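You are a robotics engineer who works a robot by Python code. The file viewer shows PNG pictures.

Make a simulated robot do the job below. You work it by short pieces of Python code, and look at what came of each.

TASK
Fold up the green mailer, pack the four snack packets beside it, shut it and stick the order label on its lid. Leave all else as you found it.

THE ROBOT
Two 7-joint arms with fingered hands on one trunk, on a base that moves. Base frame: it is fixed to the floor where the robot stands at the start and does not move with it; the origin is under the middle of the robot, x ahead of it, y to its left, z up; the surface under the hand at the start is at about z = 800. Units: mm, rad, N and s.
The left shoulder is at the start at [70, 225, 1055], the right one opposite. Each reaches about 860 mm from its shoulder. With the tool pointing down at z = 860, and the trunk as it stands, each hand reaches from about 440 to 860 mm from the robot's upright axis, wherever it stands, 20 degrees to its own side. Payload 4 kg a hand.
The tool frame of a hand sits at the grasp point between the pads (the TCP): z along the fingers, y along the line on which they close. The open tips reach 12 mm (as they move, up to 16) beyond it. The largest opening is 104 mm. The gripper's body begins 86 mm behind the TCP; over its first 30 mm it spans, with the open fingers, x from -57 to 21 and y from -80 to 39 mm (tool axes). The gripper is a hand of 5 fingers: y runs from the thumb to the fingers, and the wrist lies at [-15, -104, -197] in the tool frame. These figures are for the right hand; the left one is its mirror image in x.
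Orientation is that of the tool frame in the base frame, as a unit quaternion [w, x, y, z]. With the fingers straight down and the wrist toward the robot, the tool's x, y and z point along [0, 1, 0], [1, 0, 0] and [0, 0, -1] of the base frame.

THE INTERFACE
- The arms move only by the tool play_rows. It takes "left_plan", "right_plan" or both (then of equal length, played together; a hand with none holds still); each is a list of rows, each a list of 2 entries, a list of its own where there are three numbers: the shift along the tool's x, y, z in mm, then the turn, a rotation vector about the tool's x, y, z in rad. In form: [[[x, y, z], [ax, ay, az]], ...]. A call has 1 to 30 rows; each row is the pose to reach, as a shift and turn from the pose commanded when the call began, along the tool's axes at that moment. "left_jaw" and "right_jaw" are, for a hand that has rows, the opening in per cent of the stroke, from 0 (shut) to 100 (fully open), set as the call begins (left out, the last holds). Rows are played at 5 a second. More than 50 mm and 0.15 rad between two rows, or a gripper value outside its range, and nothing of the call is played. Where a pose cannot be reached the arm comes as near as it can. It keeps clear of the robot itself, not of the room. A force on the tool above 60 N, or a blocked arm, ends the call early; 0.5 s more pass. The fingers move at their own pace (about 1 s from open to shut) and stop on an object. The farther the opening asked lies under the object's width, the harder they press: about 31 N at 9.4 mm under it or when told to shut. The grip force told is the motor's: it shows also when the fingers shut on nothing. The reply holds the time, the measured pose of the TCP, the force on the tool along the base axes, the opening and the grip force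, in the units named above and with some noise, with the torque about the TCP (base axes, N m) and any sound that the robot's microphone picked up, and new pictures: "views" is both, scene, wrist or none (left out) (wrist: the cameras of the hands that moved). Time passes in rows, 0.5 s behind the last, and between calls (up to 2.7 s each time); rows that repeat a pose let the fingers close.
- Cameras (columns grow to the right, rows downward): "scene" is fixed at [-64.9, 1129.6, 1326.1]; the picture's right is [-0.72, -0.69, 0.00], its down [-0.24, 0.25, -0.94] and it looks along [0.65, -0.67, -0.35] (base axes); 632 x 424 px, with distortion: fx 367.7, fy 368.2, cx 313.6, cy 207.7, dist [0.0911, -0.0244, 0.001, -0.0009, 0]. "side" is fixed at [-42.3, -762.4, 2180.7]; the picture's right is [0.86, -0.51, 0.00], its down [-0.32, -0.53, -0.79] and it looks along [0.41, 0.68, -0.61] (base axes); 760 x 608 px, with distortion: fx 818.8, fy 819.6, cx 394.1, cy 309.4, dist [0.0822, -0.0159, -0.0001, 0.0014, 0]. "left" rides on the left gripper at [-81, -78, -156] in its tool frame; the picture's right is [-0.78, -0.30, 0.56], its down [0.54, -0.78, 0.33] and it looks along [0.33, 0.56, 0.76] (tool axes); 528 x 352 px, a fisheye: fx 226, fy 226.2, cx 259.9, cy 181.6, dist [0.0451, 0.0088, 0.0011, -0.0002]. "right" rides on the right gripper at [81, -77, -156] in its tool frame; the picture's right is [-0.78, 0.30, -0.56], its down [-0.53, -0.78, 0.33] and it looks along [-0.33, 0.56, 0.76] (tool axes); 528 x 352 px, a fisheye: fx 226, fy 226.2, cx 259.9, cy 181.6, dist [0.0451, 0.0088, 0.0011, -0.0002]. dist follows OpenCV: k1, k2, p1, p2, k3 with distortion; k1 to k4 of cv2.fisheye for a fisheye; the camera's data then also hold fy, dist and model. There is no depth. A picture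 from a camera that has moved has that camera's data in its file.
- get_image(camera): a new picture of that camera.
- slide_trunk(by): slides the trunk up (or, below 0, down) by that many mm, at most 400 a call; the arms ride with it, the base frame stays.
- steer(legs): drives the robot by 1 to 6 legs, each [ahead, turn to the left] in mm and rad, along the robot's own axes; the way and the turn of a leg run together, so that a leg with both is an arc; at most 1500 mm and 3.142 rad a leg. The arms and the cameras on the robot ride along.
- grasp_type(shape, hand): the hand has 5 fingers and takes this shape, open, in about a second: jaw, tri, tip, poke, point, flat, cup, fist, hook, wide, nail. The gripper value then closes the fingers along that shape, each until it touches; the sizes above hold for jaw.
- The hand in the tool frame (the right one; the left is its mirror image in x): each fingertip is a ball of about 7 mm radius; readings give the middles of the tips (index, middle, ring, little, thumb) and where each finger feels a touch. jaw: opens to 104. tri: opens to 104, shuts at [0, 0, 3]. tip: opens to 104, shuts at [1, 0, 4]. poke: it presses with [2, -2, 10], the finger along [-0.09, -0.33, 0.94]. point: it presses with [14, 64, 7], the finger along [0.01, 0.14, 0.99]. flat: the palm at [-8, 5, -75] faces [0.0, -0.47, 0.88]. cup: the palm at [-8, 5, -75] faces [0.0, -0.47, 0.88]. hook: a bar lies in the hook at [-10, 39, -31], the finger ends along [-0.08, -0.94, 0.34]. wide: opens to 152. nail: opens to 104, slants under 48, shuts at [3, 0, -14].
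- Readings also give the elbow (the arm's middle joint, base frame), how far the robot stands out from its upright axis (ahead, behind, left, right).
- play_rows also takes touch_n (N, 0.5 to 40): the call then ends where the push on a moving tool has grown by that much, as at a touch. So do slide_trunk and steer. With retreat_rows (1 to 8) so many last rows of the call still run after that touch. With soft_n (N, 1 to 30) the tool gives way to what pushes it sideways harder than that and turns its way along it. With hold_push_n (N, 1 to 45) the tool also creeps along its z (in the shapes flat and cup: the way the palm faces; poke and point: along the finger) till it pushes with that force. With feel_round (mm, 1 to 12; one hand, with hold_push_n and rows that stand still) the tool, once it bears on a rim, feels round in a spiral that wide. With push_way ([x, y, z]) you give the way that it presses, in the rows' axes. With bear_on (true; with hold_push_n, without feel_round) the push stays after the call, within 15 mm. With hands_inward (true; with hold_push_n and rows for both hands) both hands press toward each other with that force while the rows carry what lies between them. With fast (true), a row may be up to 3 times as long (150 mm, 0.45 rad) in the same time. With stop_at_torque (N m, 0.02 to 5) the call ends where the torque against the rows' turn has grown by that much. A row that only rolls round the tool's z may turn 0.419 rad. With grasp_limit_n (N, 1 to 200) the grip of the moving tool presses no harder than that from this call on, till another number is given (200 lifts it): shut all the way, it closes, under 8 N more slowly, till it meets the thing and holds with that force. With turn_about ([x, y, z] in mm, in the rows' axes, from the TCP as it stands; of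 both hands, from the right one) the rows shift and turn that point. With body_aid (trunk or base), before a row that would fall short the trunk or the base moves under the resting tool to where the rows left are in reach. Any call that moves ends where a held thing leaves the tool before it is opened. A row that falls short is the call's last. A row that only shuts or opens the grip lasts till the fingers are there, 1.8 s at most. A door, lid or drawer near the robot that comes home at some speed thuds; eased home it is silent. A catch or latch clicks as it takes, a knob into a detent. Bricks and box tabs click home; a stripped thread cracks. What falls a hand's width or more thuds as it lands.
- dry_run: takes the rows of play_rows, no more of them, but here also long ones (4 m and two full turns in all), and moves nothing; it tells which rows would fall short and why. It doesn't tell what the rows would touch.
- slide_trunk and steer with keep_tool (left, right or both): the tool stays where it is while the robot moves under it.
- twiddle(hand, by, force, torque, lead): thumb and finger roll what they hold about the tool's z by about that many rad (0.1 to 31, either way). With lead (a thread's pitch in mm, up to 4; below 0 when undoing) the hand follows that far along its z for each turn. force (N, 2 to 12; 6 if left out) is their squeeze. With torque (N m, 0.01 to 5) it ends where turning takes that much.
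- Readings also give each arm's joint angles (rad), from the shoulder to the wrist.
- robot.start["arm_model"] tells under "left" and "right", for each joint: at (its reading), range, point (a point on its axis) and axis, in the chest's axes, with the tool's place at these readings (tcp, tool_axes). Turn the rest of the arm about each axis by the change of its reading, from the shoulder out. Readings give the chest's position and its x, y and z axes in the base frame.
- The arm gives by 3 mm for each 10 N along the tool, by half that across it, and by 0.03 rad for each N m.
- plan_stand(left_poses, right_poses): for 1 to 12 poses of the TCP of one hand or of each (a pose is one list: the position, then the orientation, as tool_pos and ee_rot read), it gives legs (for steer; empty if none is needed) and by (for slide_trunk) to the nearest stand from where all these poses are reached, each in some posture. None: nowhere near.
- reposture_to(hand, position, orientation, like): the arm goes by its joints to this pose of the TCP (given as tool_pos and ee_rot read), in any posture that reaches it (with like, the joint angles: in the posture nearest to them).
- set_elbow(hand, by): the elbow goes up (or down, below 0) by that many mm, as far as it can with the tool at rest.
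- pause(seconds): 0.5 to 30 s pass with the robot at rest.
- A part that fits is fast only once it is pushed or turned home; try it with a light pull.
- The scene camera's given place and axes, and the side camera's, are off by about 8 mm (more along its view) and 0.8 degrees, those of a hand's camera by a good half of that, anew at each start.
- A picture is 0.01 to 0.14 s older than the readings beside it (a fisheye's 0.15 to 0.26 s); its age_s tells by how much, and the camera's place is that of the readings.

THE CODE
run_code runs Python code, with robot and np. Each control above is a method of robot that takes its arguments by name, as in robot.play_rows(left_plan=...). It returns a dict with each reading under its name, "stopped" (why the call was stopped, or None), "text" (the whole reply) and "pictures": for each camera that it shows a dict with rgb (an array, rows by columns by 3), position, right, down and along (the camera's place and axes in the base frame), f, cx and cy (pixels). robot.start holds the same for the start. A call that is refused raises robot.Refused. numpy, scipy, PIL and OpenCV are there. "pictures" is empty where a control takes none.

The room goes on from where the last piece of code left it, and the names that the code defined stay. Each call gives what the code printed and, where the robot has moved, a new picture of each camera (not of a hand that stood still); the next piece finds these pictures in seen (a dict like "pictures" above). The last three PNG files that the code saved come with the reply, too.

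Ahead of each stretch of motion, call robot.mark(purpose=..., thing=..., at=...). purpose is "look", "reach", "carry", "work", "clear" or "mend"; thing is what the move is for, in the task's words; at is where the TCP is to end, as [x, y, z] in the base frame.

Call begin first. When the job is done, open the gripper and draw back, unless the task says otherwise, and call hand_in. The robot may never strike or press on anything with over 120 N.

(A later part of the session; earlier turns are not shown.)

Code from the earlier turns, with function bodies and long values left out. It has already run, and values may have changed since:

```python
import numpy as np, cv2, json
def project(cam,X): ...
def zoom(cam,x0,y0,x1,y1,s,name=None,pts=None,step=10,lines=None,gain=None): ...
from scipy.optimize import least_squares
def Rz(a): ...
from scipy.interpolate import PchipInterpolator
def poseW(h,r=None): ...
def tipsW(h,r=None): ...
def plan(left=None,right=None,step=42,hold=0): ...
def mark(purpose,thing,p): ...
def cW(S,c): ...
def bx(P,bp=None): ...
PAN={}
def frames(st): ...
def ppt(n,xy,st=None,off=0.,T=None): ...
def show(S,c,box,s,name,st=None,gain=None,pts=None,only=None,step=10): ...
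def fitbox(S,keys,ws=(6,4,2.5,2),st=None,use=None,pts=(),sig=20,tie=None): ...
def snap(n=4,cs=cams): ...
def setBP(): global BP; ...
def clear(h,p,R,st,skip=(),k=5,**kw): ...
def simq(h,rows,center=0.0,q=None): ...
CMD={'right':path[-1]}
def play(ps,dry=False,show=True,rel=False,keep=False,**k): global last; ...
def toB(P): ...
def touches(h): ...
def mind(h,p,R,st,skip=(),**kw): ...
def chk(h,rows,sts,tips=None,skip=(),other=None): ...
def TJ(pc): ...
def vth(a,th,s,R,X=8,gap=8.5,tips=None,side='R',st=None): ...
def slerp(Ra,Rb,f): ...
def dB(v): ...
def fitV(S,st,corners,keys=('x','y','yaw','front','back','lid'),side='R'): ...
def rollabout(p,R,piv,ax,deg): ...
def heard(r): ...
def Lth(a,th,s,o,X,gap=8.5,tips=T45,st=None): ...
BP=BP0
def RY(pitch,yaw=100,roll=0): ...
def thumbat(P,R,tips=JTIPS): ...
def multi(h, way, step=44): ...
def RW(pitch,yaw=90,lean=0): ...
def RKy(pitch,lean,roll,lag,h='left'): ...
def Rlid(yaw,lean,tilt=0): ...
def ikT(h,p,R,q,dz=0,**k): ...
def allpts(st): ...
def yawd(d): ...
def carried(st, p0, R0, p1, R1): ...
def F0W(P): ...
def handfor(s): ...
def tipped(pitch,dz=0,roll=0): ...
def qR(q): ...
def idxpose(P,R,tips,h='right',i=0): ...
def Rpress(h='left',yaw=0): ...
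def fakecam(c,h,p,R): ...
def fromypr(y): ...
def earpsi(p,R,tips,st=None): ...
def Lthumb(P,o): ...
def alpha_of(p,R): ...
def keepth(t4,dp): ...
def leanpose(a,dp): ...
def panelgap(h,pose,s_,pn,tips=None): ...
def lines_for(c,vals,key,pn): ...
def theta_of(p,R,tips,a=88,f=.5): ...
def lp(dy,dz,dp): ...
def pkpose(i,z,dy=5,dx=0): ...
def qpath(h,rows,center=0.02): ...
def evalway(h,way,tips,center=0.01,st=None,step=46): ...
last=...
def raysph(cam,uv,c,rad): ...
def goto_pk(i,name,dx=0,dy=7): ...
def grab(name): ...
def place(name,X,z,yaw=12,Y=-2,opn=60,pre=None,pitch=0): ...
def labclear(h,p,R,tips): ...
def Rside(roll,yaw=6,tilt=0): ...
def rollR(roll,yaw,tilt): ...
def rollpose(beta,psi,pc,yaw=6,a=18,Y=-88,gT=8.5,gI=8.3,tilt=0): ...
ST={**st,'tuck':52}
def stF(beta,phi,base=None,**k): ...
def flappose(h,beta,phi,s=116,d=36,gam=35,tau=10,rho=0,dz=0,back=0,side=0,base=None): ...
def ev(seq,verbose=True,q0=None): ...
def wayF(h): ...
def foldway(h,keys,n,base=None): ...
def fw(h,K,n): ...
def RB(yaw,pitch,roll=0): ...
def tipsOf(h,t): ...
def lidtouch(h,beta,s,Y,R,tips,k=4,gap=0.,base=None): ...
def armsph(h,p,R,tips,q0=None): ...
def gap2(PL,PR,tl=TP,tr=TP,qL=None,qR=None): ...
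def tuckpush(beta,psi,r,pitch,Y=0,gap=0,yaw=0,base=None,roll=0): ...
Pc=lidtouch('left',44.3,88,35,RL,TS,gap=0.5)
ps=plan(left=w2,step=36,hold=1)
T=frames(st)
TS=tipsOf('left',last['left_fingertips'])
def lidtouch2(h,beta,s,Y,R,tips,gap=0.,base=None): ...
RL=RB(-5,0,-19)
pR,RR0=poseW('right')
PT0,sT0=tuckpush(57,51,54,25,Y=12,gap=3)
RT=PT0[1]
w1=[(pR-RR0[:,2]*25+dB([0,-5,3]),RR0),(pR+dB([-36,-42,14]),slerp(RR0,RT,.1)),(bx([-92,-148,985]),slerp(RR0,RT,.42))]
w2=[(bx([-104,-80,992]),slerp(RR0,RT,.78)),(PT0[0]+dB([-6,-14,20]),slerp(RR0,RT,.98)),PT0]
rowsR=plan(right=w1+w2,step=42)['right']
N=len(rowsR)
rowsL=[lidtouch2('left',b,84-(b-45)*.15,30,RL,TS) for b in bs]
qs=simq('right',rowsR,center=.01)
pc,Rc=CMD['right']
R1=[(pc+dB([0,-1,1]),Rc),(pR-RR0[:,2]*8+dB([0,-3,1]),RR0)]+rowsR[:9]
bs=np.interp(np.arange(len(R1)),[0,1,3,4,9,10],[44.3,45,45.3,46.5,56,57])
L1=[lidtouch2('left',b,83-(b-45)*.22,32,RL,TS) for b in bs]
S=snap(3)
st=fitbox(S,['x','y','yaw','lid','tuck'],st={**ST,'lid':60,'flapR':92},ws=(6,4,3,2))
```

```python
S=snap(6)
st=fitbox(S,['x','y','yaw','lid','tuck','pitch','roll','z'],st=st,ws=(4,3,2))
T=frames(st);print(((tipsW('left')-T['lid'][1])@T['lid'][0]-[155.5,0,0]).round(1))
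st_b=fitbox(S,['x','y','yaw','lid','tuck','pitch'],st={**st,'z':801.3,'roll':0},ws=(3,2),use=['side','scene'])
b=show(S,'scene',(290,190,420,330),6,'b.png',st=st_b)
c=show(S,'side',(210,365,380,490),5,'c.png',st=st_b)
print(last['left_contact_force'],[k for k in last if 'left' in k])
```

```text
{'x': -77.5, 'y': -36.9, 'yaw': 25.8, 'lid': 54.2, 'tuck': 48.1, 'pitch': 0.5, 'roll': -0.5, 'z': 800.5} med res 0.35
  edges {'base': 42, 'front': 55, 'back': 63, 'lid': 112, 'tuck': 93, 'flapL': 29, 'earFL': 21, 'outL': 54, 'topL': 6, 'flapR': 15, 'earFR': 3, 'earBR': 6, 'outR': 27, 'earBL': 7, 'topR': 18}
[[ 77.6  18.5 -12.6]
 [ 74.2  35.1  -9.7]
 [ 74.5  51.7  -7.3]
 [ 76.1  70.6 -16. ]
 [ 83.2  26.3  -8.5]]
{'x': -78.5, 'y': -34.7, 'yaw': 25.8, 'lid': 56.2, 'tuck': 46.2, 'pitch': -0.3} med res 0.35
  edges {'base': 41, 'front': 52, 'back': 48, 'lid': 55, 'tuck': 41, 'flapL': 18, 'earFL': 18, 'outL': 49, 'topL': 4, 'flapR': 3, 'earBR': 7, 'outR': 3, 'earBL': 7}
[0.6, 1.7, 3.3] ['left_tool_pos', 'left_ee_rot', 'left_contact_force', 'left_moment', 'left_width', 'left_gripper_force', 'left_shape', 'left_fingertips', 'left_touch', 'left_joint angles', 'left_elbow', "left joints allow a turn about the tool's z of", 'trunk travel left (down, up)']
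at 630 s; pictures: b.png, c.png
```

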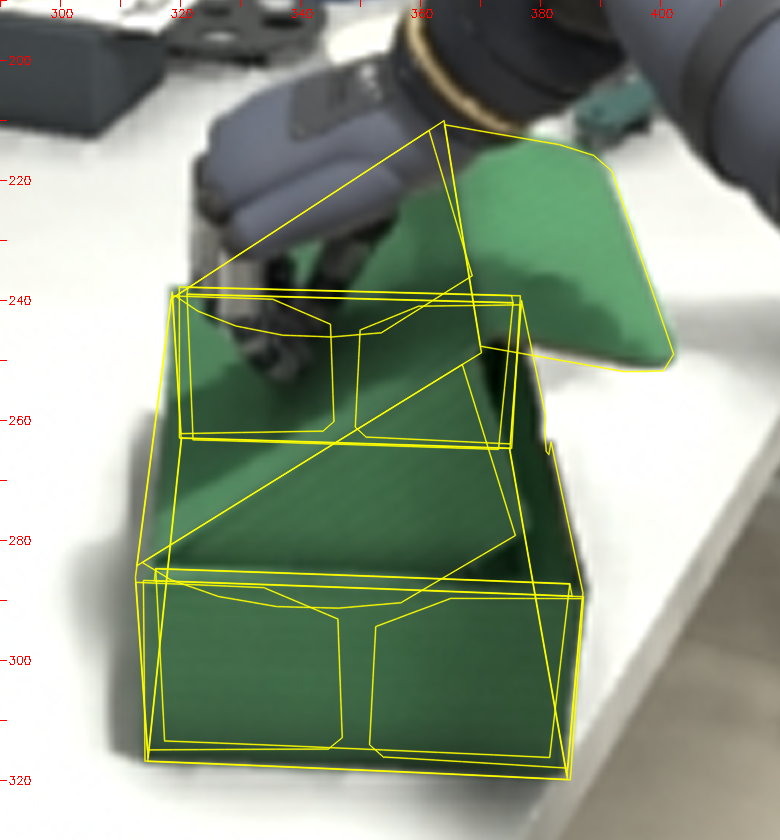

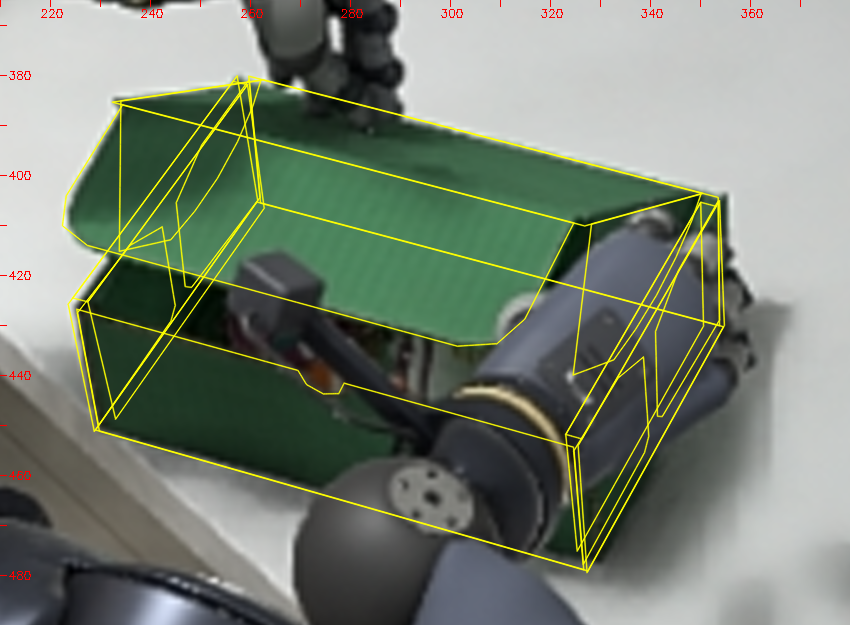

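```python
ST.update(x=-78.2,y=-35.8,yaw=25.8,lid=55.0,tuck=47.5,flapL=91,flapR=91);setBP()
def lidfollow(beta,b0,p0,R,tip,ds=.17,base=None,dn=0):
    T0=frames(stF(b0,91,base))['lid'];c=(p0+R@tip-T0[1])@T0[0]+[-(beta-b0)*ds,0,dn]
    T1=frames(stF(beta,91,base))['lid'];return T1[0]@c+T1[1]-R@tip,R
tipL=np.array(last['left_fingertips'][2]);pL0,RL_=CMD['left']
pR,RR1=poseW('right')
KT=[(52,48,53,28),(52.5,62,51.5,30),(53.5,80,49.5,33),(54.5,95,47.5,36),(55.5,106,46,38)]
PT0,_=tuckpush(52,48,53,28,Y=32,gap=1)
wa=[(bx([-98,-70,998]),slerp(RR1,PT0[1],.62)),(PT0[0]+dB([-4,-18,19]),slerp(RR1,PT0[1],.97))]
Kd=PchipInterpolator(np.array(KT)[:,1],np.array(KT))(np.array([50,57,66,75,84,92,99,104,106]))
RA=plan(right=wa+[PT0],step=42)['right']
RP=[tuckpush(b,psi,r,pi,Y=32) for b,psi,r,pi in Kd]
rowsR=RA+[x[0] for x in RP];sts=[ST]*len(RA)+[x[1] for x in RP]
rowsL=[(pL0,RL_)]*len(RA)+[lidfollow(b,52,pL0,RL_,tipL) for b in Kd[:,0]]
qs=simq('right',rowsR,center=.01)
for (p,R),(q,e,pts),s,L in zip(rowsR,qs,sts,rowsL): print(toB(p).round(0),q.round(2),round(e,1),clear('right',p,R,s,tips=TS,k=3),gap2(L,(p,R),TS,TS,None,q)[:3],toB(ppt('tuck',(378.5,0),s)).round(0))
```

```text
[ -85. -131.  992.] [ 0.37  0.73 -0.95  2.37 -0.45 -1.32  1.89] 0.0 tip0/tuck 28 thtip/tuck 29 tip1/tuck 32 (149, 'cam', 'cam') [-108.    0.  961.]
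[ -89. -123.  995.] [ 0.41  0.72 -0.97  2.38 -0.41 -1.36  1.77] 0.0 thtip/tuck 26 tip0/tuck 26 tip1/tuck 28 (141, 'cam', 'f0') [-108.    0.  961.]
[ -92. -108.  997.] [ 0.46  0.67 -1.01  2.39 -0.37 -1.42  1.64] 0.0 tip1/tuck 22 thtip/tuck 24 tip2/tuck 26 (123, 'cam', 'f0') [-108.    0.  961.]
[-95. -89. 998.] [ 0.52  0.61 -1.05  2.38 -0.34 -1.49  1.51] 0.0 tip2/tuck 19 tip1/tuck 22 thtip/tuck 26 (102, 'cam', 'f0') [-108.    0.  961.]
[-98. -69. 998.] [ 0.57  0.54 -1.09  2.37 -0.32 -1.56  1.38] 0.0 tip2/tuck 20 tip1/tuck 24 thtip/tuck 26 (80, 'cam', 'f0') [-108.    0.  961.]
[-101.  -43.  997.] [ 0.62  0.44 -1.14  2.33 -0.31 -1.64  1.26] 0.0 tip2/tuck 22 tip1/tuck 24 tip0/tuck 26 (57, 'cam', 'f0') [-108.    0.  961.]
[-102.  -10.  995.] [ 0.67  0.32 -1.19  2.26 -0.3  -1.71  1.16] 0.0 tip1/tuck 23 tip2/tuck 23 tip0/tuck 23 (40, 'cam', 'f0') [-108.    0.  961.]
[-99.  16. 985.] [ 0.69  0.24 -1.23  2.18 -0.32 -1.72  1.12] 0.0 tip0/tuck 13 tip1/tuck 13 tip2/tuck 14 (40, 'cam', 'palm') [-108.    0.  961.]
[-97.  26. 973.] [ 0.67  0.22 -1.24  2.14 -0.35 -1.7   1.12] 0.0 tip0/tuck 0 tip1/tuck 1 thtip/tuck 2 (45, 'cam', 'palm') [-108.    0.  961.]
[-97.  26. 970.] [ 0.66  0.22 -1.24  2.14 -0.36 -1.68  1.12] 0.0 tip0/tuck 0 tip1/tuck 1 thtip/tuck 2 (47, 'cam', 'palm') [-108.    0.  957.]
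[-95.  25. 963.] [ 0.63  0.23 -1.25  2.12 -0.4  -1.65  1.13] 0.0 tip0/tuck -0 tip1/tuck 1 tip2/tuck 2 (51, 'wrist', 'f0') [-106.    0.  948.]
[-93.  26. 954.] [ 0.61  0.24 -1.26  2.1  -0.44 -1.61  1.15] 0.0 tip0/tuck -0 tip1/tuck 1 tip2/tuck 2 (54, 'wrist', 'f0') [-102.    0.  937.]
[-89.  26. 946.] [ 0.59  0.25 -1.27  2.08 -0.49 -1.57  1.17] 0.0 tip0/tuck -0 tip1/tuck 1 tip2/tuck 2 (58, 'wrist', 'f0') [-96.   0. 926.]
[-85.  26. 938.] [ 0.57  0.26 -1.28  2.05 -0.53 -1.53  1.19] 0.0 tip0/tuck -0 tip1/tuck 1 tip2/tuck 2 (58, 'wrist', 'f0') [-89.   0. 916.]
[-80.  25. 933.] [ 0.56  0.26 -1.29  2.03 -0.58 -1.49  1.22] 0.0 tip0/tuck 0 tip1/tuck 1 tip2/tuck 3 (58, 'wrist', 'f0') [-81.   0. 908.]
[-75.  25. 928.] [ 0.55  0.26 -1.29  2.   -0.61 -1.46  1.23] 0.0 tip0/tuck -0 tip1/tuck 1 tip2/tuck 3 (58, 'wrist', 'f0') [-74.  -0. 902.]
[-72.  26. 925.] [ 0.54  0.26 -1.29  1.98 -0.63 -1.43  1.25] 0.0 tip0/tuck 0 tip1/tuck 1 tip2/tuck 3 (58, 'wrist', 'f0') [-68.   0. 899.]
[-71.  25. 924.] [ 0.53  0.26 -1.28  1.98 -0.65 -1.42  1.25] 0.0 tip0/tuck 0 tip1/tuck 1 tip2/tuck 3 (58, 'wrist', 'f0') [-66.   0. 897.]
at 630 s; pictures: none, as the robot has not moved
```

```python
CMD['right']=poseW('right')
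mark('work','green mailer: tuck of the lid',rowsR[-1][0])
play({'left':rowsL,'right':rowsR},keep=True,right_jaw=0)
print(touches('left'),touches('right'),last['right_fingertips'])
S=snap(4)
st=fitbox(S,['x','y','yaw','lid','tuck'],st={**ST,'lid':58.5,'tuck':102},ws=(6,4,3,2))
print(toB(ppt('tuck',(378.5,0),st)).round(1))
a=show(S,'right',(110,100,410,350),3,'a.png',st=st)
b=show(S,'scene',(290,190,420,330),6,'b.png',st=st)
c=show(S,'side',(210,365,380,490),5,'c.png',st=st)
```

```text
t 634.1 stopped: None {'left_touch': [None, None, [31.5, 2.3, 8.5], None, None]}
  left jaw p [-70.4  -2.3 937.2] ypr [ 22.2  -0.4 -18.9] F [ 1.8 -0.2  2. ] w 0.1 g 4.7 q [ 0.95  0.53 -1.08  1.75  0.64 -1.22  1.19]
    tips [[-62.8, -7.4, 934.2], [-72.4, -3.4, 934.3]]
  right jaw p [-156.1  -44.6  924.4] ypr [25.9 37.5  0.2] F [-4.  -0.7  1.4] w 0.0 g 23.9 q [ 0.68  0.3  -1.43  1.99 -0.56 -1.51  1.37]
    tips [[-154.4, -39.0, 923.3], [-153.8, -45.9, 923.4]]
{2: [25.5, 53.6, 918.9]} {} [[4.3, 2.5, 3.3], [-11.6, 3.1, 3.5], [-26.2, 3.9, -0.4], [-43.8, 5.6, -11.5], [-2.1, 0.6, 1.7]]
{'x': -70.4, 'y': -32.7, 'yaw': 28.3, 'lid': 61.6, 'tuck': 92.9} med res 0.44
  edges {'base': 75, 'front': 60, 'back': 63, 'lid': 100, 'tuck': 37, 'flapL': 37, 'outL': 61, 'topL': 20, 'flapR': 18, 'earBR': 16, 'outR': 40, 'earFL': 9, 'earBL': 3, 'topR': 4, 'earFR': 10}
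[-73.2  -4.2 895.6]
at 636 s; pictures: scene, right, left, side, a.png, b.png, c.png
```

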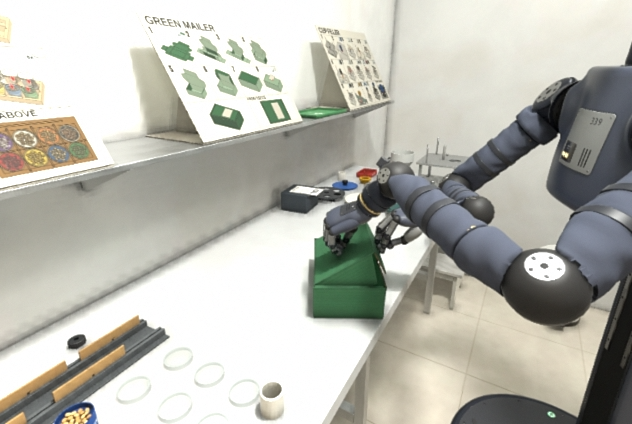

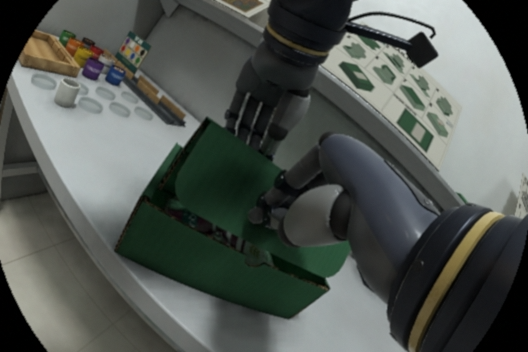

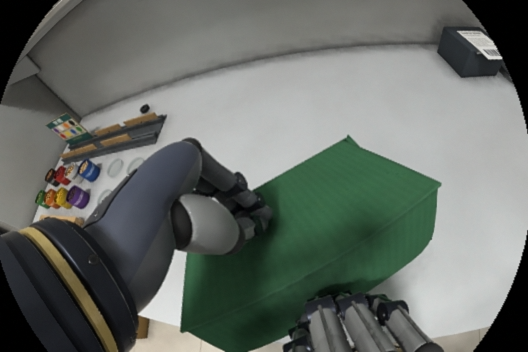

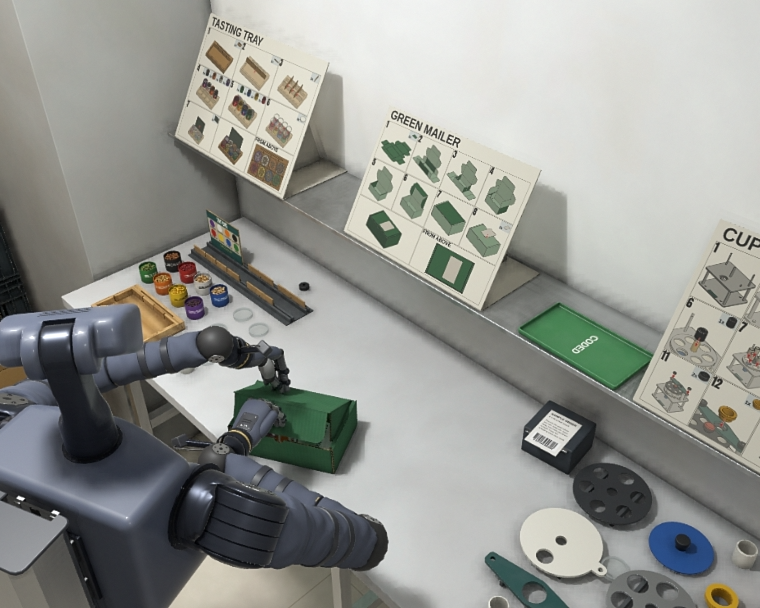

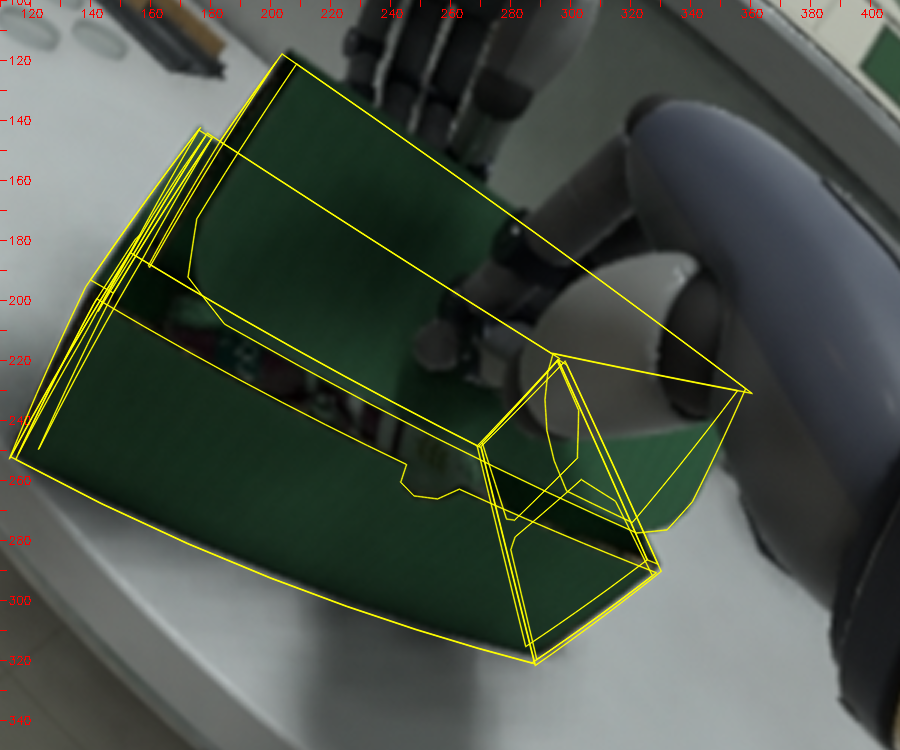

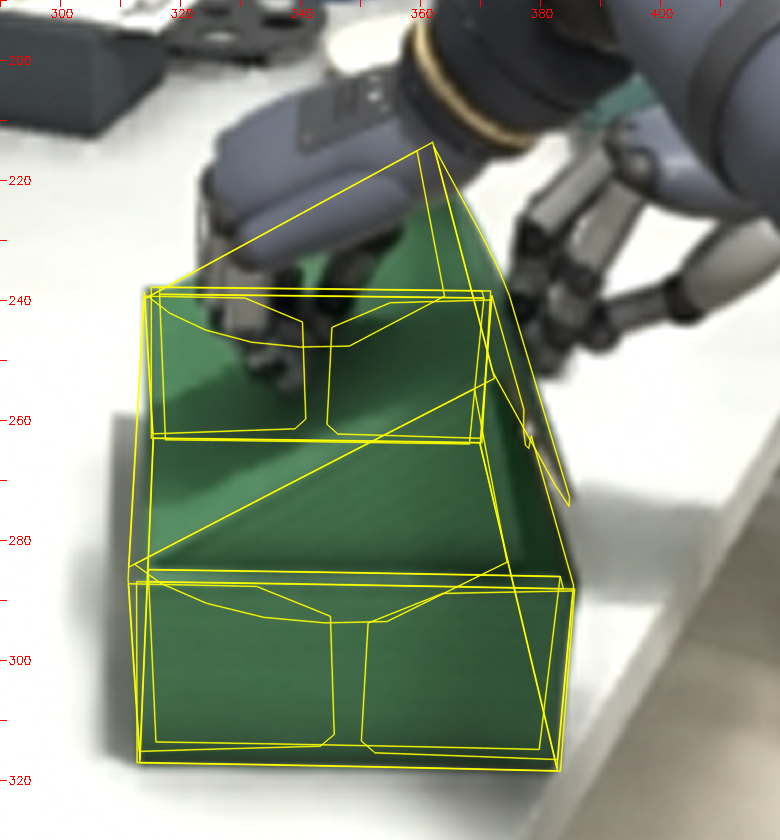

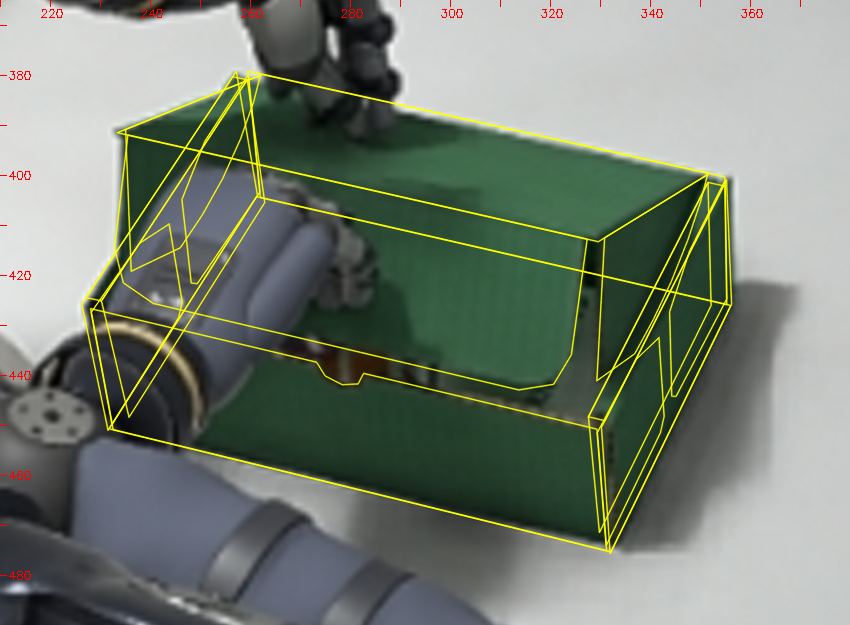

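```python
S=snap(6)
st=fitbox(S,['x','y','yaw','lid','tuck','front'],st=st,ws=(3,2,1.5))
for use in (['side','scene'],['right'],['left','right']):
    s_=fitbox(S,['x','y','yaw','lid','tuck'],st=st,ws=(3,2),use=use)
    Tb=frames(s_)['base'];print(use,((ppt('tuck',(378.5,0),s_)-Tb[1])@Tb[0]).round(1))
T=frames(st)
print(((tipsW('right')-T['tuck'][1])@T['tuck'][0]-[307,0,0]).round(1))
print(((tipsW('left')-T['lid'][1])@T['lid'][0]-[155.5,0,0]).round(1))
print(last['right_moment'],last['right_contact_force'],last['left_contact_force'])
```

```text
{'x': -70.2, 'y': -32.6, 'yaw': 28.2, 'lid': 61.9, 'tuck': 92.8, 'front': 87.7} med res 0.37
  edges {'base': 63, 'front': 53, 'back': 68, 'lid': 90, 'tuck': 34, 'flapL': 27, 'outL': 60, 'topL': 22, 'flapR': 16, 'earBR': 13, 'outR': 28, 'earFL': 9, 'earBL': 9, 'topR': 4, 'earFR': 8}
{'x': -69.9, 'y': -33.6, 'yaw': 28.0, 'lid': 61.6, 'tuck': 93.0} med res 0.44
  edges {'base': 63, 'front': 34, 'back': 49, 'lid': 51, 'tuck': 10, 'flapL': 20, 'outL': 39, 'topL': 2, 'flapR': 4, 'earBR': 17, 'outR': 32, 'earFL': 9, 'earBL': 7, 'topR': 1}
['side', 'scene'] [-81.6   0.   94.2]
{'x': -68.1, 'y': -32.0, 'yaw': 28.7, 'lid': 61.5, 'tuck': 89.4} med res 0.06
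  edges {'base': 17, 'front': 25, 'back': 1, 'lid': 13, 'tuck': 5, 'flapL': 12, 'outL': 24, 'topL': 18, 'earFR': 9, 'outR': 9, 'topR': 1}
['right'] [-85.5   0.   96.6]
{'x': -69.4, 'y': -31.6, 'yaw': 27.9, 'lid': 61.3, 'tuck': 91.9} med res 0.24
  edges {'front': 26, 'back': 16, 'lid': 50, 'tuck': 25, 'flapL': 18, 'flapR': 14, 'earFR': 11, 'outR': 12, 'topR': 3, 'base': 17, 'outL': 20, 'topL': 18}
['left', 'right'] [-82.7  -0.   95.7]
[[ 44.3  34.1  -9.5]
 [ 44.1  18.2  -9.6]
 [ 42.1   3.6 -13.3]
 [ 36.4 -13.8 -23.3]
 [ 45.5  27.8 -11.9]]
[[ 82.7  18.7 -14.2]
 [ 79.   35.2 -11.1]
 [ 77.7  52.3  -9.7]
 [ 78.7  70.6 -18.2]
 [ 88.4  26.8 -10.9]]
[0.01, 0.01, 0.03] [-3.7, -1.7, 1.4] [1.8, 0.3, 2.0]
at 636 s; pictures: none, as the robot has not moved
```

```python
ST.update(x=-70.0,y=-32.6,yaw=28.1,lid=61.7,tuck=92.5);setBP()
def tpt(b,psi,r,Y=34,off=-9.5): return ppt('tuck',(307+r,Y),stF(b,91,tuck=psi),off=off)
I0=tpt(58.7,92.5,44.3);pc,Rc=CMD['right'];pl,Rl_=CMD['left']
K=[(58.4,96,43.3),(58.1,100,42.2),(57.8,104,41.1),(57.7,106,40.5)]
R1=[(pc+tpt(*k)-I0,Rc) for k in K];print([ (Rz(-BP[2])@(r[0]-pc)).round(1) for r in R1])
L1=[lidfollow(k[0],58.7,pl,Rl_,tipL,ds=.12) for k in K];print((Rz(-BP[2])@(L1[-1][0]-pl)).round(1))
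play({'left':L1,'right':R1},keep=True)
S=snap(5)
st=fitbox(S,['x','y','yaw','lid','tuck'],st={**ST,'lid':61.5,'tuck':102},ws=(5,3,2))
def tipB(s_): 
    Tb=frames(s_)['base'];return (((ppt('tuck',(378.5,0),s_)-Tb[1])@Tb[0])+[0,0,801.3]).round(1)
print(tipB(st))
a=show(S,'right',(110,100,410,350),3,'a.png',st=st)
b=show(S,'scene',(340,220,410,310),9,'b.png',st=st,only=['front','tuck'])
c=show(S,'side',(210,365,380,490),5,'c.png',st=st)
```

```text
[array([ 2.8,  0. , -0. ]), array([ 5.9, -0. , -0. ]), array([9.1, 0. , 0.2]), array([10.6,  0. ,  0.3])]
[ 0.7 -0.   1.1]
t 637.2 stopped: None {'left_touch': [None, None, [31.4, 3.4, 7.7], None, None], 'right_touch': [None, [-16.8, 20.3, -4.2], None, None, None]}
  left jaw p [-69.3  -1.  935.7] ypr [ 22.1  -0.3 -18.8] F [1.7 2.2 4.4] w 0.1 g 5.2 q [ 0.95  0.53 -1.08  1.75  0.64 -1.22  1.19]
    tips [[-61.8, -6.1, 932.7], [-71.4, -2.1, 932.8]]
  right jaw p [-146.9  -40.7  924.1] ypr [25.7 37.5  0.1] F [-4.7 -3.9  0.2] w 0.0 g 24.1 q [ 0.69  0.29 -1.41  1.96 -0.55 -1.49  1.37]
    tips [[-148.5, -35.3, 921.9], [-142.5, -40.0, 930.0]]
{'x': -67.6, 'y': -28.6, 'yaw': 29.8, 'lid': 62.8, 'tuck': 96.9} med res 0.40
  edges {'base': 55, 'front': 56, 'back': 69, 'lid': 110, 'tuck': 38, 'flapL': 38, 'outL': 65, 'topL': 22, 'earBR': 10, 'outR': 32, 'earFL': 9, 'earBL': 9, 'flapR': 17, 'topR': 5, 'inR': 1, 'earFR': 3}
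[-77.5   0.  890. ]
at 637 s; pictures: scene, right, side, a.png, b.png, c.png
```

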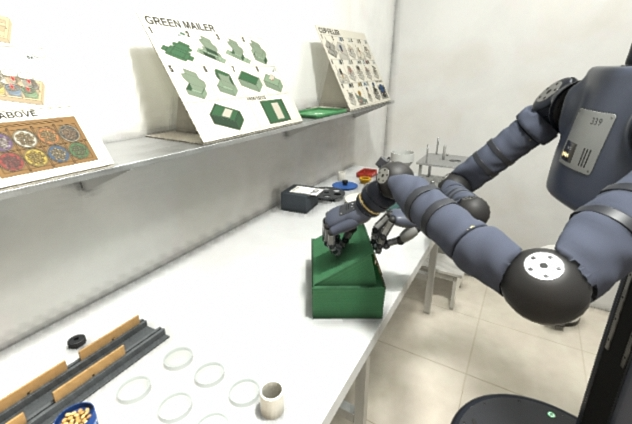

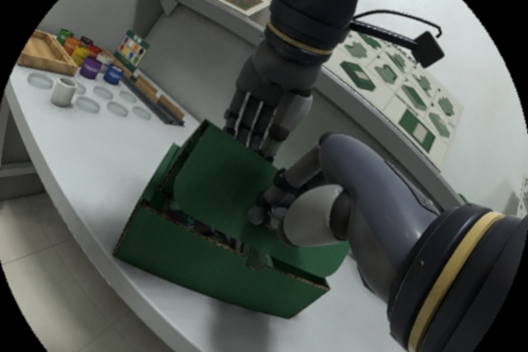

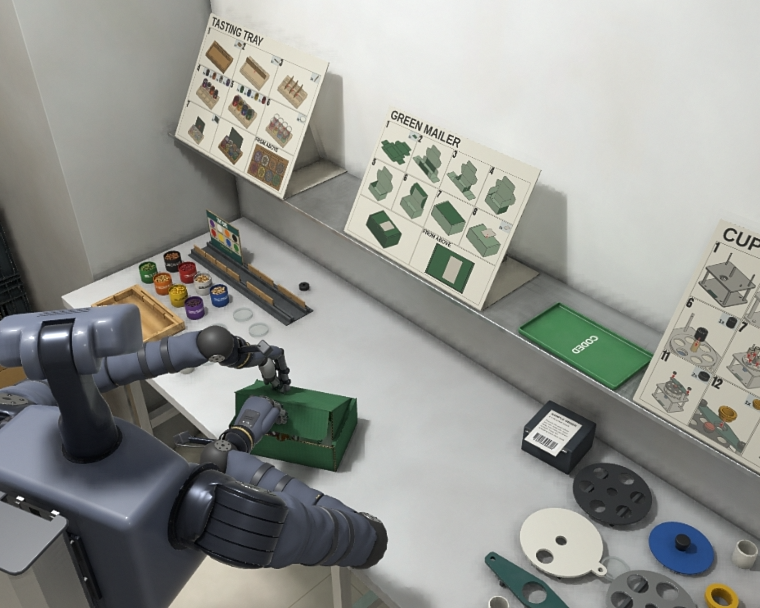

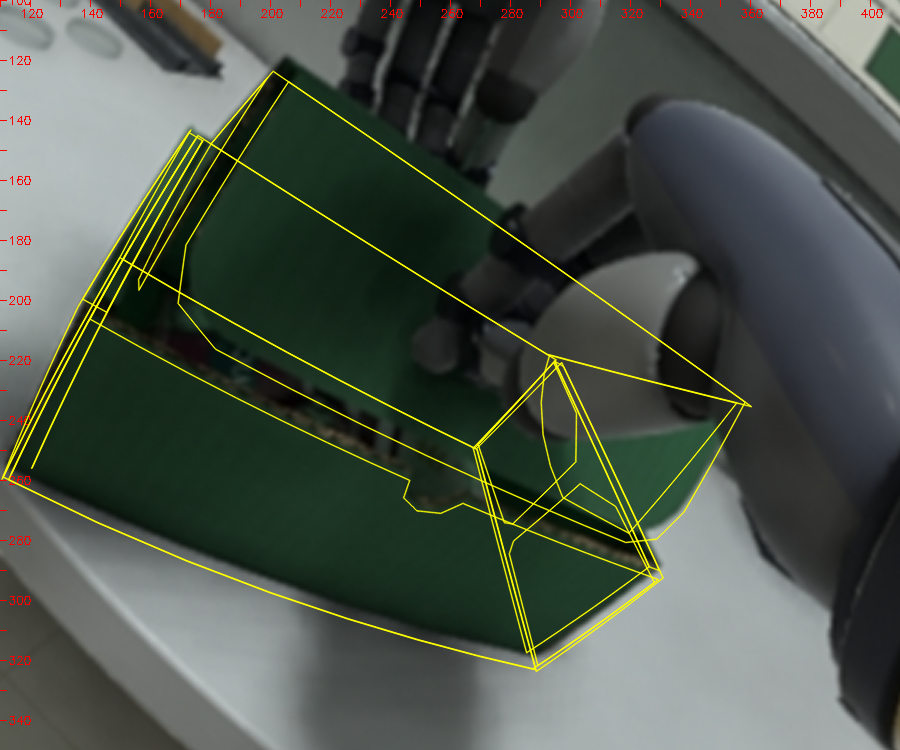

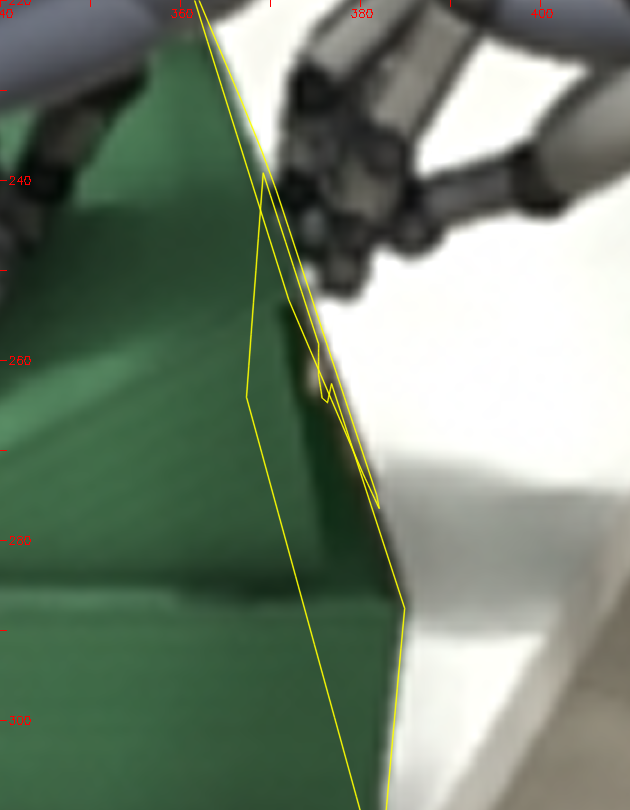

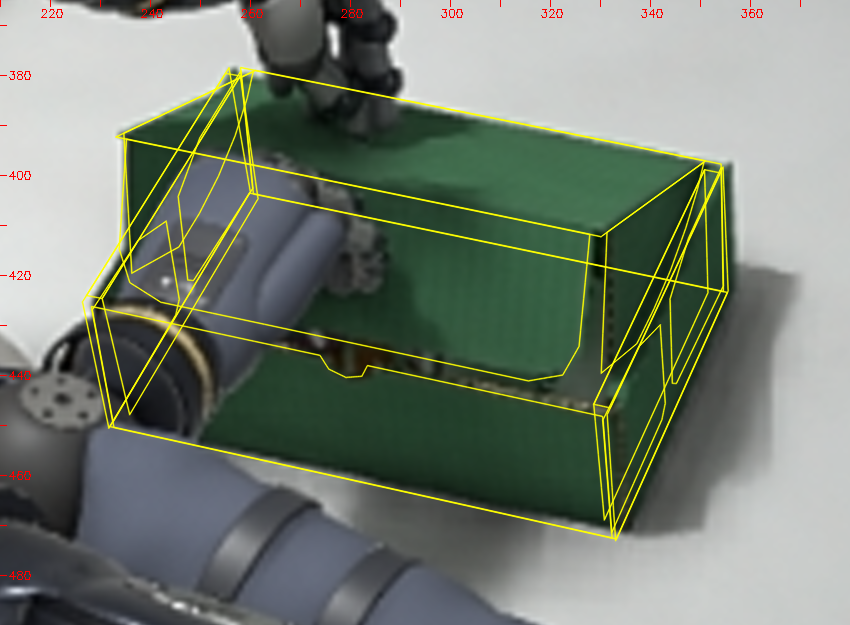

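```python
S=snap(8)
def tieP(d): d['z']=801.3+78*abs(np.sin(np.radians(d['pitch'])))+121*abs(np.sin(np.radians(d['roll'])))
for p0 in (-2,):
    s1=fitbox(S,['x','y','yaw','lid','tuck','pitch','roll','z'],st={**st,'pitch':p0,'z':804},ws=(5,3,2,1.5))
    print(tipB(s1),[ppt('base',c,s1).round(1) for c in PAN['base']['poly']])
print(last['right_fingertips'],touches('right'))
T=frames(s1)
print(((tipsW('right')-T['tuck'][1])@T['tuck'][0]-[307,0,0]).round(1))
print(((tipsW('left')-T['lid'][1])@T['lid'][0]-[155.5,0,0]).round(1))
a=show(S,'right',(110,100,410,350),3,'a.png',st=s1,gain=1.6)
b=show(S,'scene',(295,200,410,330),7,'b.png',st=s1)
c=show(S,'side',(210,365,380,490),5,'c.png',st=s1)
```

```text
{'x': -68.3, 'y': -29.8, 'yaw': 29.3, 'lid': 63.4, 'tuck': 96.4, 'pitch': -0.8, 'roll': -0.6, 'z': 802.1} med res 0.36
  edges {'base': 47, 'front': 55, 'back': 64, 'lid': 99, 'tuck': 38, 'flapL': 37, 'outL': 61, 'topL': 20, 'flapR': 14, 'outR': 17, 'earFL': 9, 'earBL': 9, 'earBR': 4, 'topR': 4, 'inR': 1, 'earFR': 7}
[-78.2  -0.  888.4] [array([ -77. , -172.8,  804.3]), array([ 58.2, -97. , 802.3]), array([-59.7, 113.2, 799.9]), array([-194.9,   37.5,  802. ])]
[[5.5, -0.6, 2.3], [-12.6, 3.7, 2.4], [-26.2, 3.9, -0.4], [-43.8, 5.6, -11.5], [-1.3, 7.0, -2.1]] {1: [-58.8, 11.7, 939.8]}
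[[ 40.5  33.2  -9. ]
 [ 37.4  14.9  -7.8]
 [ 36.4   1.4 -10.8]
 [ 30.3 -16.  -20.7]
 [ 32.   26.1  -9.6]]
[[ 83.7  16.1 -13.4]
 [ 79.9  32.6 -10.6]
 [ 78.4  49.7  -9.6]
 [ 79.1  67.9 -18.3]
 [ 89.4  24.4 -10.3]]
at 637 s; pictures: a.png, b.png, c.png
```

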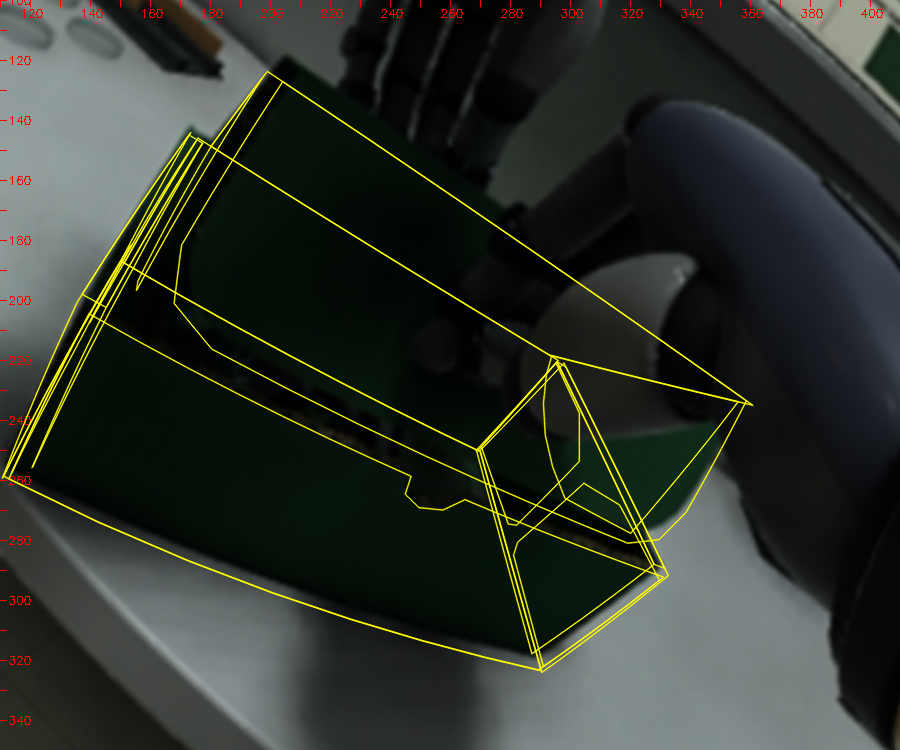

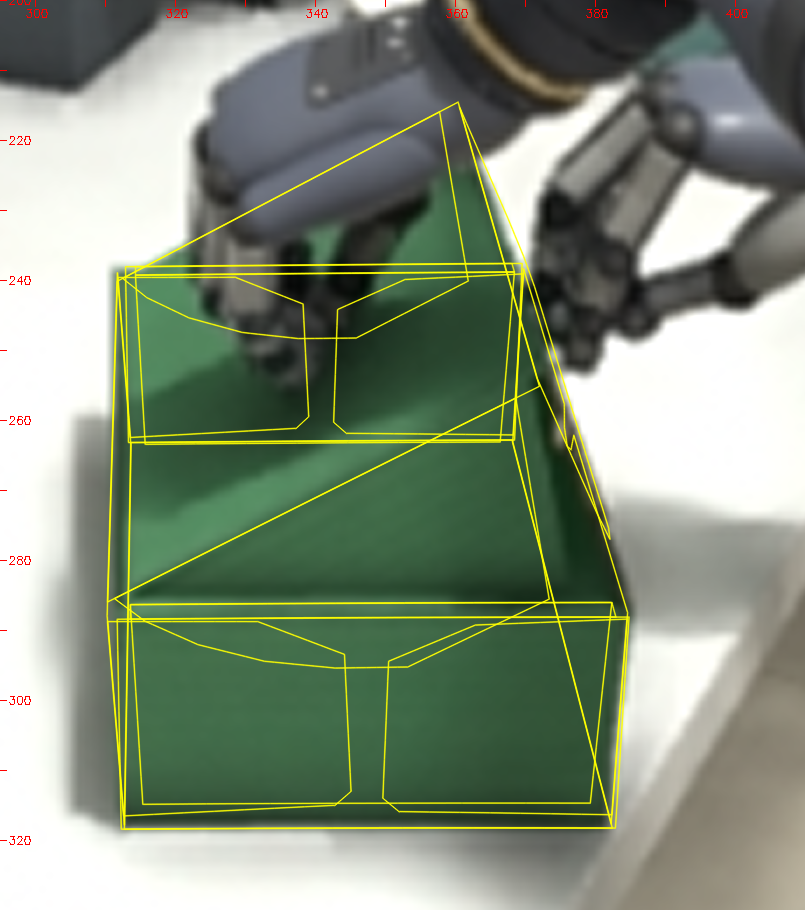

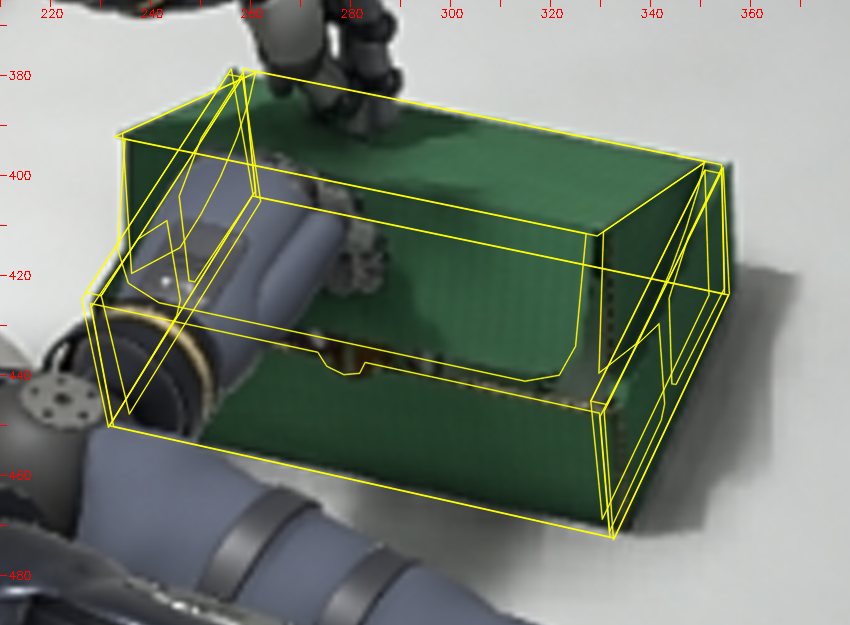

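```python
zoom(S['right'],105,105,260,275,6,'a.png',gain=0.5,step=10)
zoom(S['right'],235,200,370,330,7,'b.png',gain=0.5,step=10)
zoom(S['scene'],345,225,400,300,13,'c.png',gain=0.6,step=5);
```

```text
at 637 s; pictures: a.png, b.png, c.png
```

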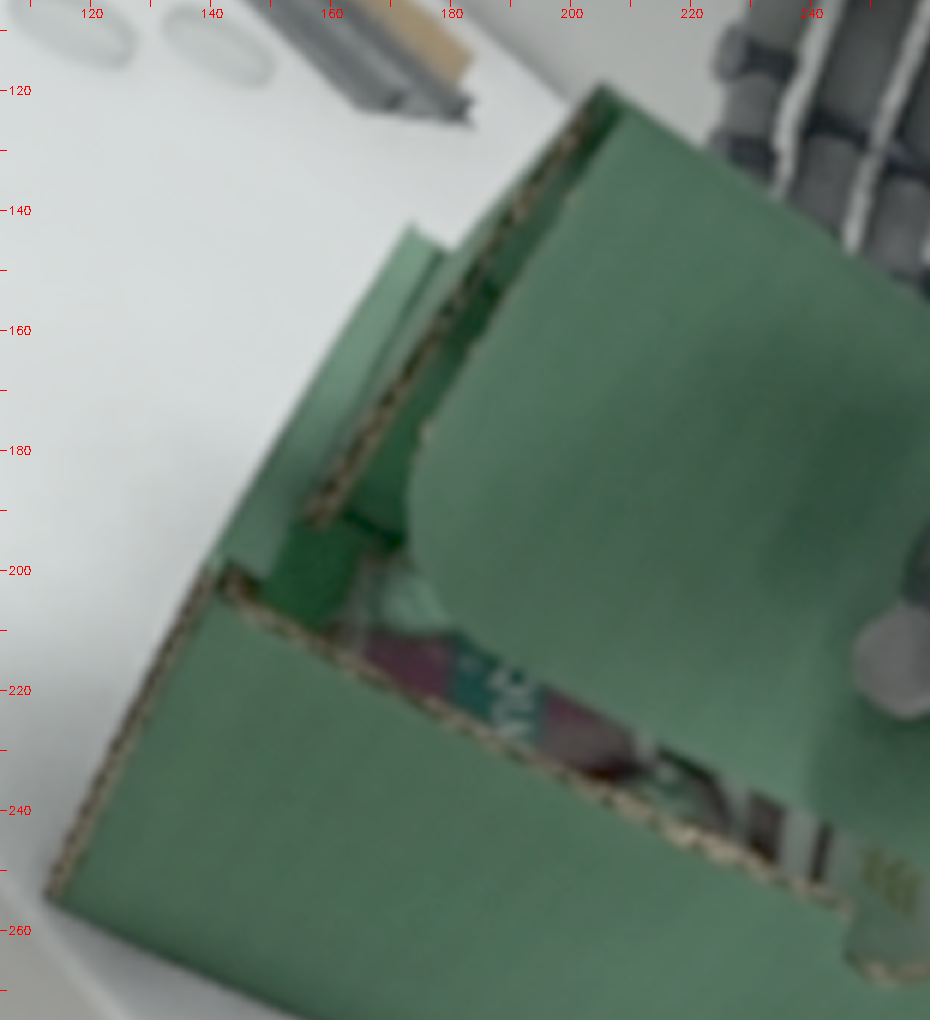

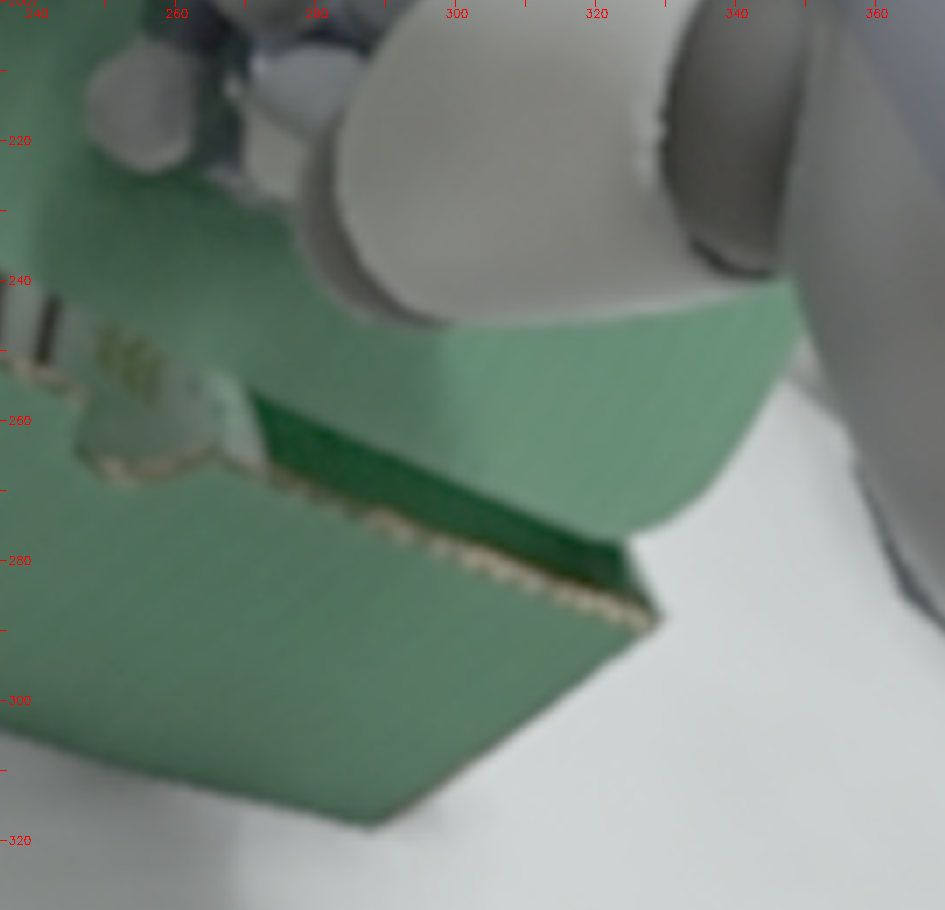

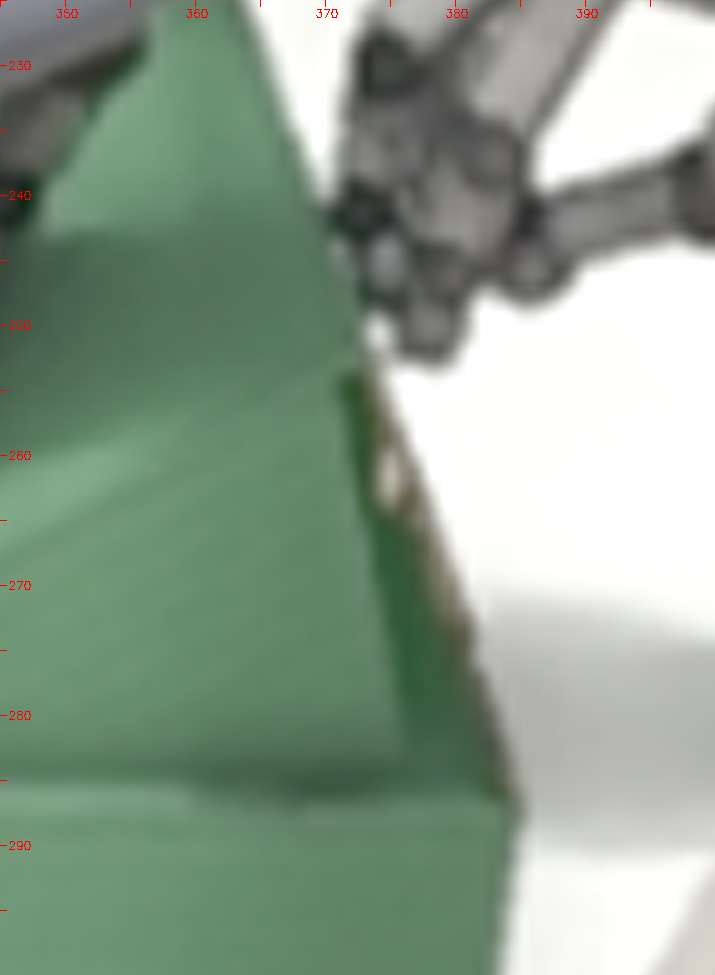

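```python
def ptfit(S,c,pts,lines,keys,s0,prior={}):
    cam=cW(S,c)
    def f(v):
        d={**s0,**dict(zip(keys,v))};T=frames(d);r=[]
        for n,xy,uv in pts: r+=list(project(cam,ppt(n,xy,T=T))-uv)
        for n,a,b,uvs in lines:
            L=project(cam,ppt(n,np.linspace(a,b,200),T=T))
            for uv in uvs:
                i=min(np.linalg.norm(L-uv,axis=1).argmin(),198);t=L[i+1]-L[i];t/=np.linalg.norm(t);r.append(np.cross(t,uv-L[i]))
        for k,(m,sg) in prior.items(): r.append((d[k]-m)/sg)
        return np.array(r)
    s=least_squares(f,[s0[k] for k in keys]);d={**s0,**dict(zip(keys,s.x))}
    print({k:round(float(d[k]),1) for k in keys},s.fun.round(1));return d
pts=[('front',(-155.7,118.5),(142.5,202.5)),('front',(-155.7,-118.5),(328,288.5)),('base',(-78.5,121.5),(112.5,255)),('base',(-78.5,-120.5),(288,318.3)),('lid',(307,111),(205,119)),('outL',(78.5,201),(173.5,142.5)),('front',(-155.7,11),(246,256)),('front',(-155.7,-11),(265.5,264.5))]
lines=[('tuck',(378.5,-85),(378.5,85),[(190,215.5),(220,231),(235,238.5),(272,256.5),(300,268.5),(318,276)]),('tuck',(307,106),(358,106),[(207,126),(198,139.5),(186,158),(177,175)]),('lid',(307,-111),(307,111),[(222,131),(240,142),(255,152.5)]),('tuck',(307,-106),(358,-106),[(348,250),(342,261)])]
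s2=ptfit(S,'right',pts,lines,['x','y','z','yaw','pitch','roll','lid','tuck'],s1);print(tipB(s2))
s3=ptfit(S,'right',pts+[('flapL',(275,179.7),(157.5,192.5))],lines,['x','y','z','yaw','pitch','roll','lid','tuck','back','front'],s1,prior={'back':(87,1.5),'front':(89,1.5)});print(tipB(s3),toB(ppt('front',(-155.7,0),s3)))
for s_ in (s2,s3):
    Tf=frames(s_)['front'];print('tip rel. front wall (up, inward)',((ppt('tuck',(378.5,0),s_)-Tf[1])@Tf[0]*[-1,1,1]-[155.7,0,0]).round(1))
a=show(S,'right',(110,100,410,350),3,'a.png',st=s2,gain=.5)
```

```text
{'x': -64.1, 'y': -25.4, 'z': 802.8, 'yaw': 30.5, 'pitch': 0.1, 'roll': 0.3, 'lid': 62.0, 'tuck': 91.9} [-0.3  0.2  0.2  0.4 -1.3  0.8 -0.1  1.3 -0.6  0.2  0.5 -2.4  1.2 -0.1 -1.  -1.  -0.9 -0.7 -0.7 -0.9 -0.4 -0.2  0.2  0.4  0.8 -0.2  0.3  1.6  1.6 -0.   0.8]
[-83.  -0. 895.]
{'x': -63.9, 'y': -25.1, 'z': 802.1, 'yaw': 30.6, 'pitch': -0.5, 'roll': 0.3, 'lid': 59.5, 'tuck': 94.0, 'back': 89.3, 'front': 88.1} [-0.4  0.2  0.2  0.4 -1.3  0.5 -0.1  1.  -0.6 -0.  -0.  -1.9  1.2 -0.1 -1.  -1.   1.1  0.  -0.7 -0.5 -0.5 -0.8 -0.3 -0.1  0.1  0.3  0.7 -0.3  0.1  1.4  1.5  0.2  0.7  1.5 -0.6]
[-83.7  -0.  894.4] [-70.33  -0.08 880.97]
tip rel. front wall (up, inward) [15.6  0.  -3.8]
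tip rel. front wall (up, inward) [15.   0.  -3.2]
at 637 s; pictures: a.png
```

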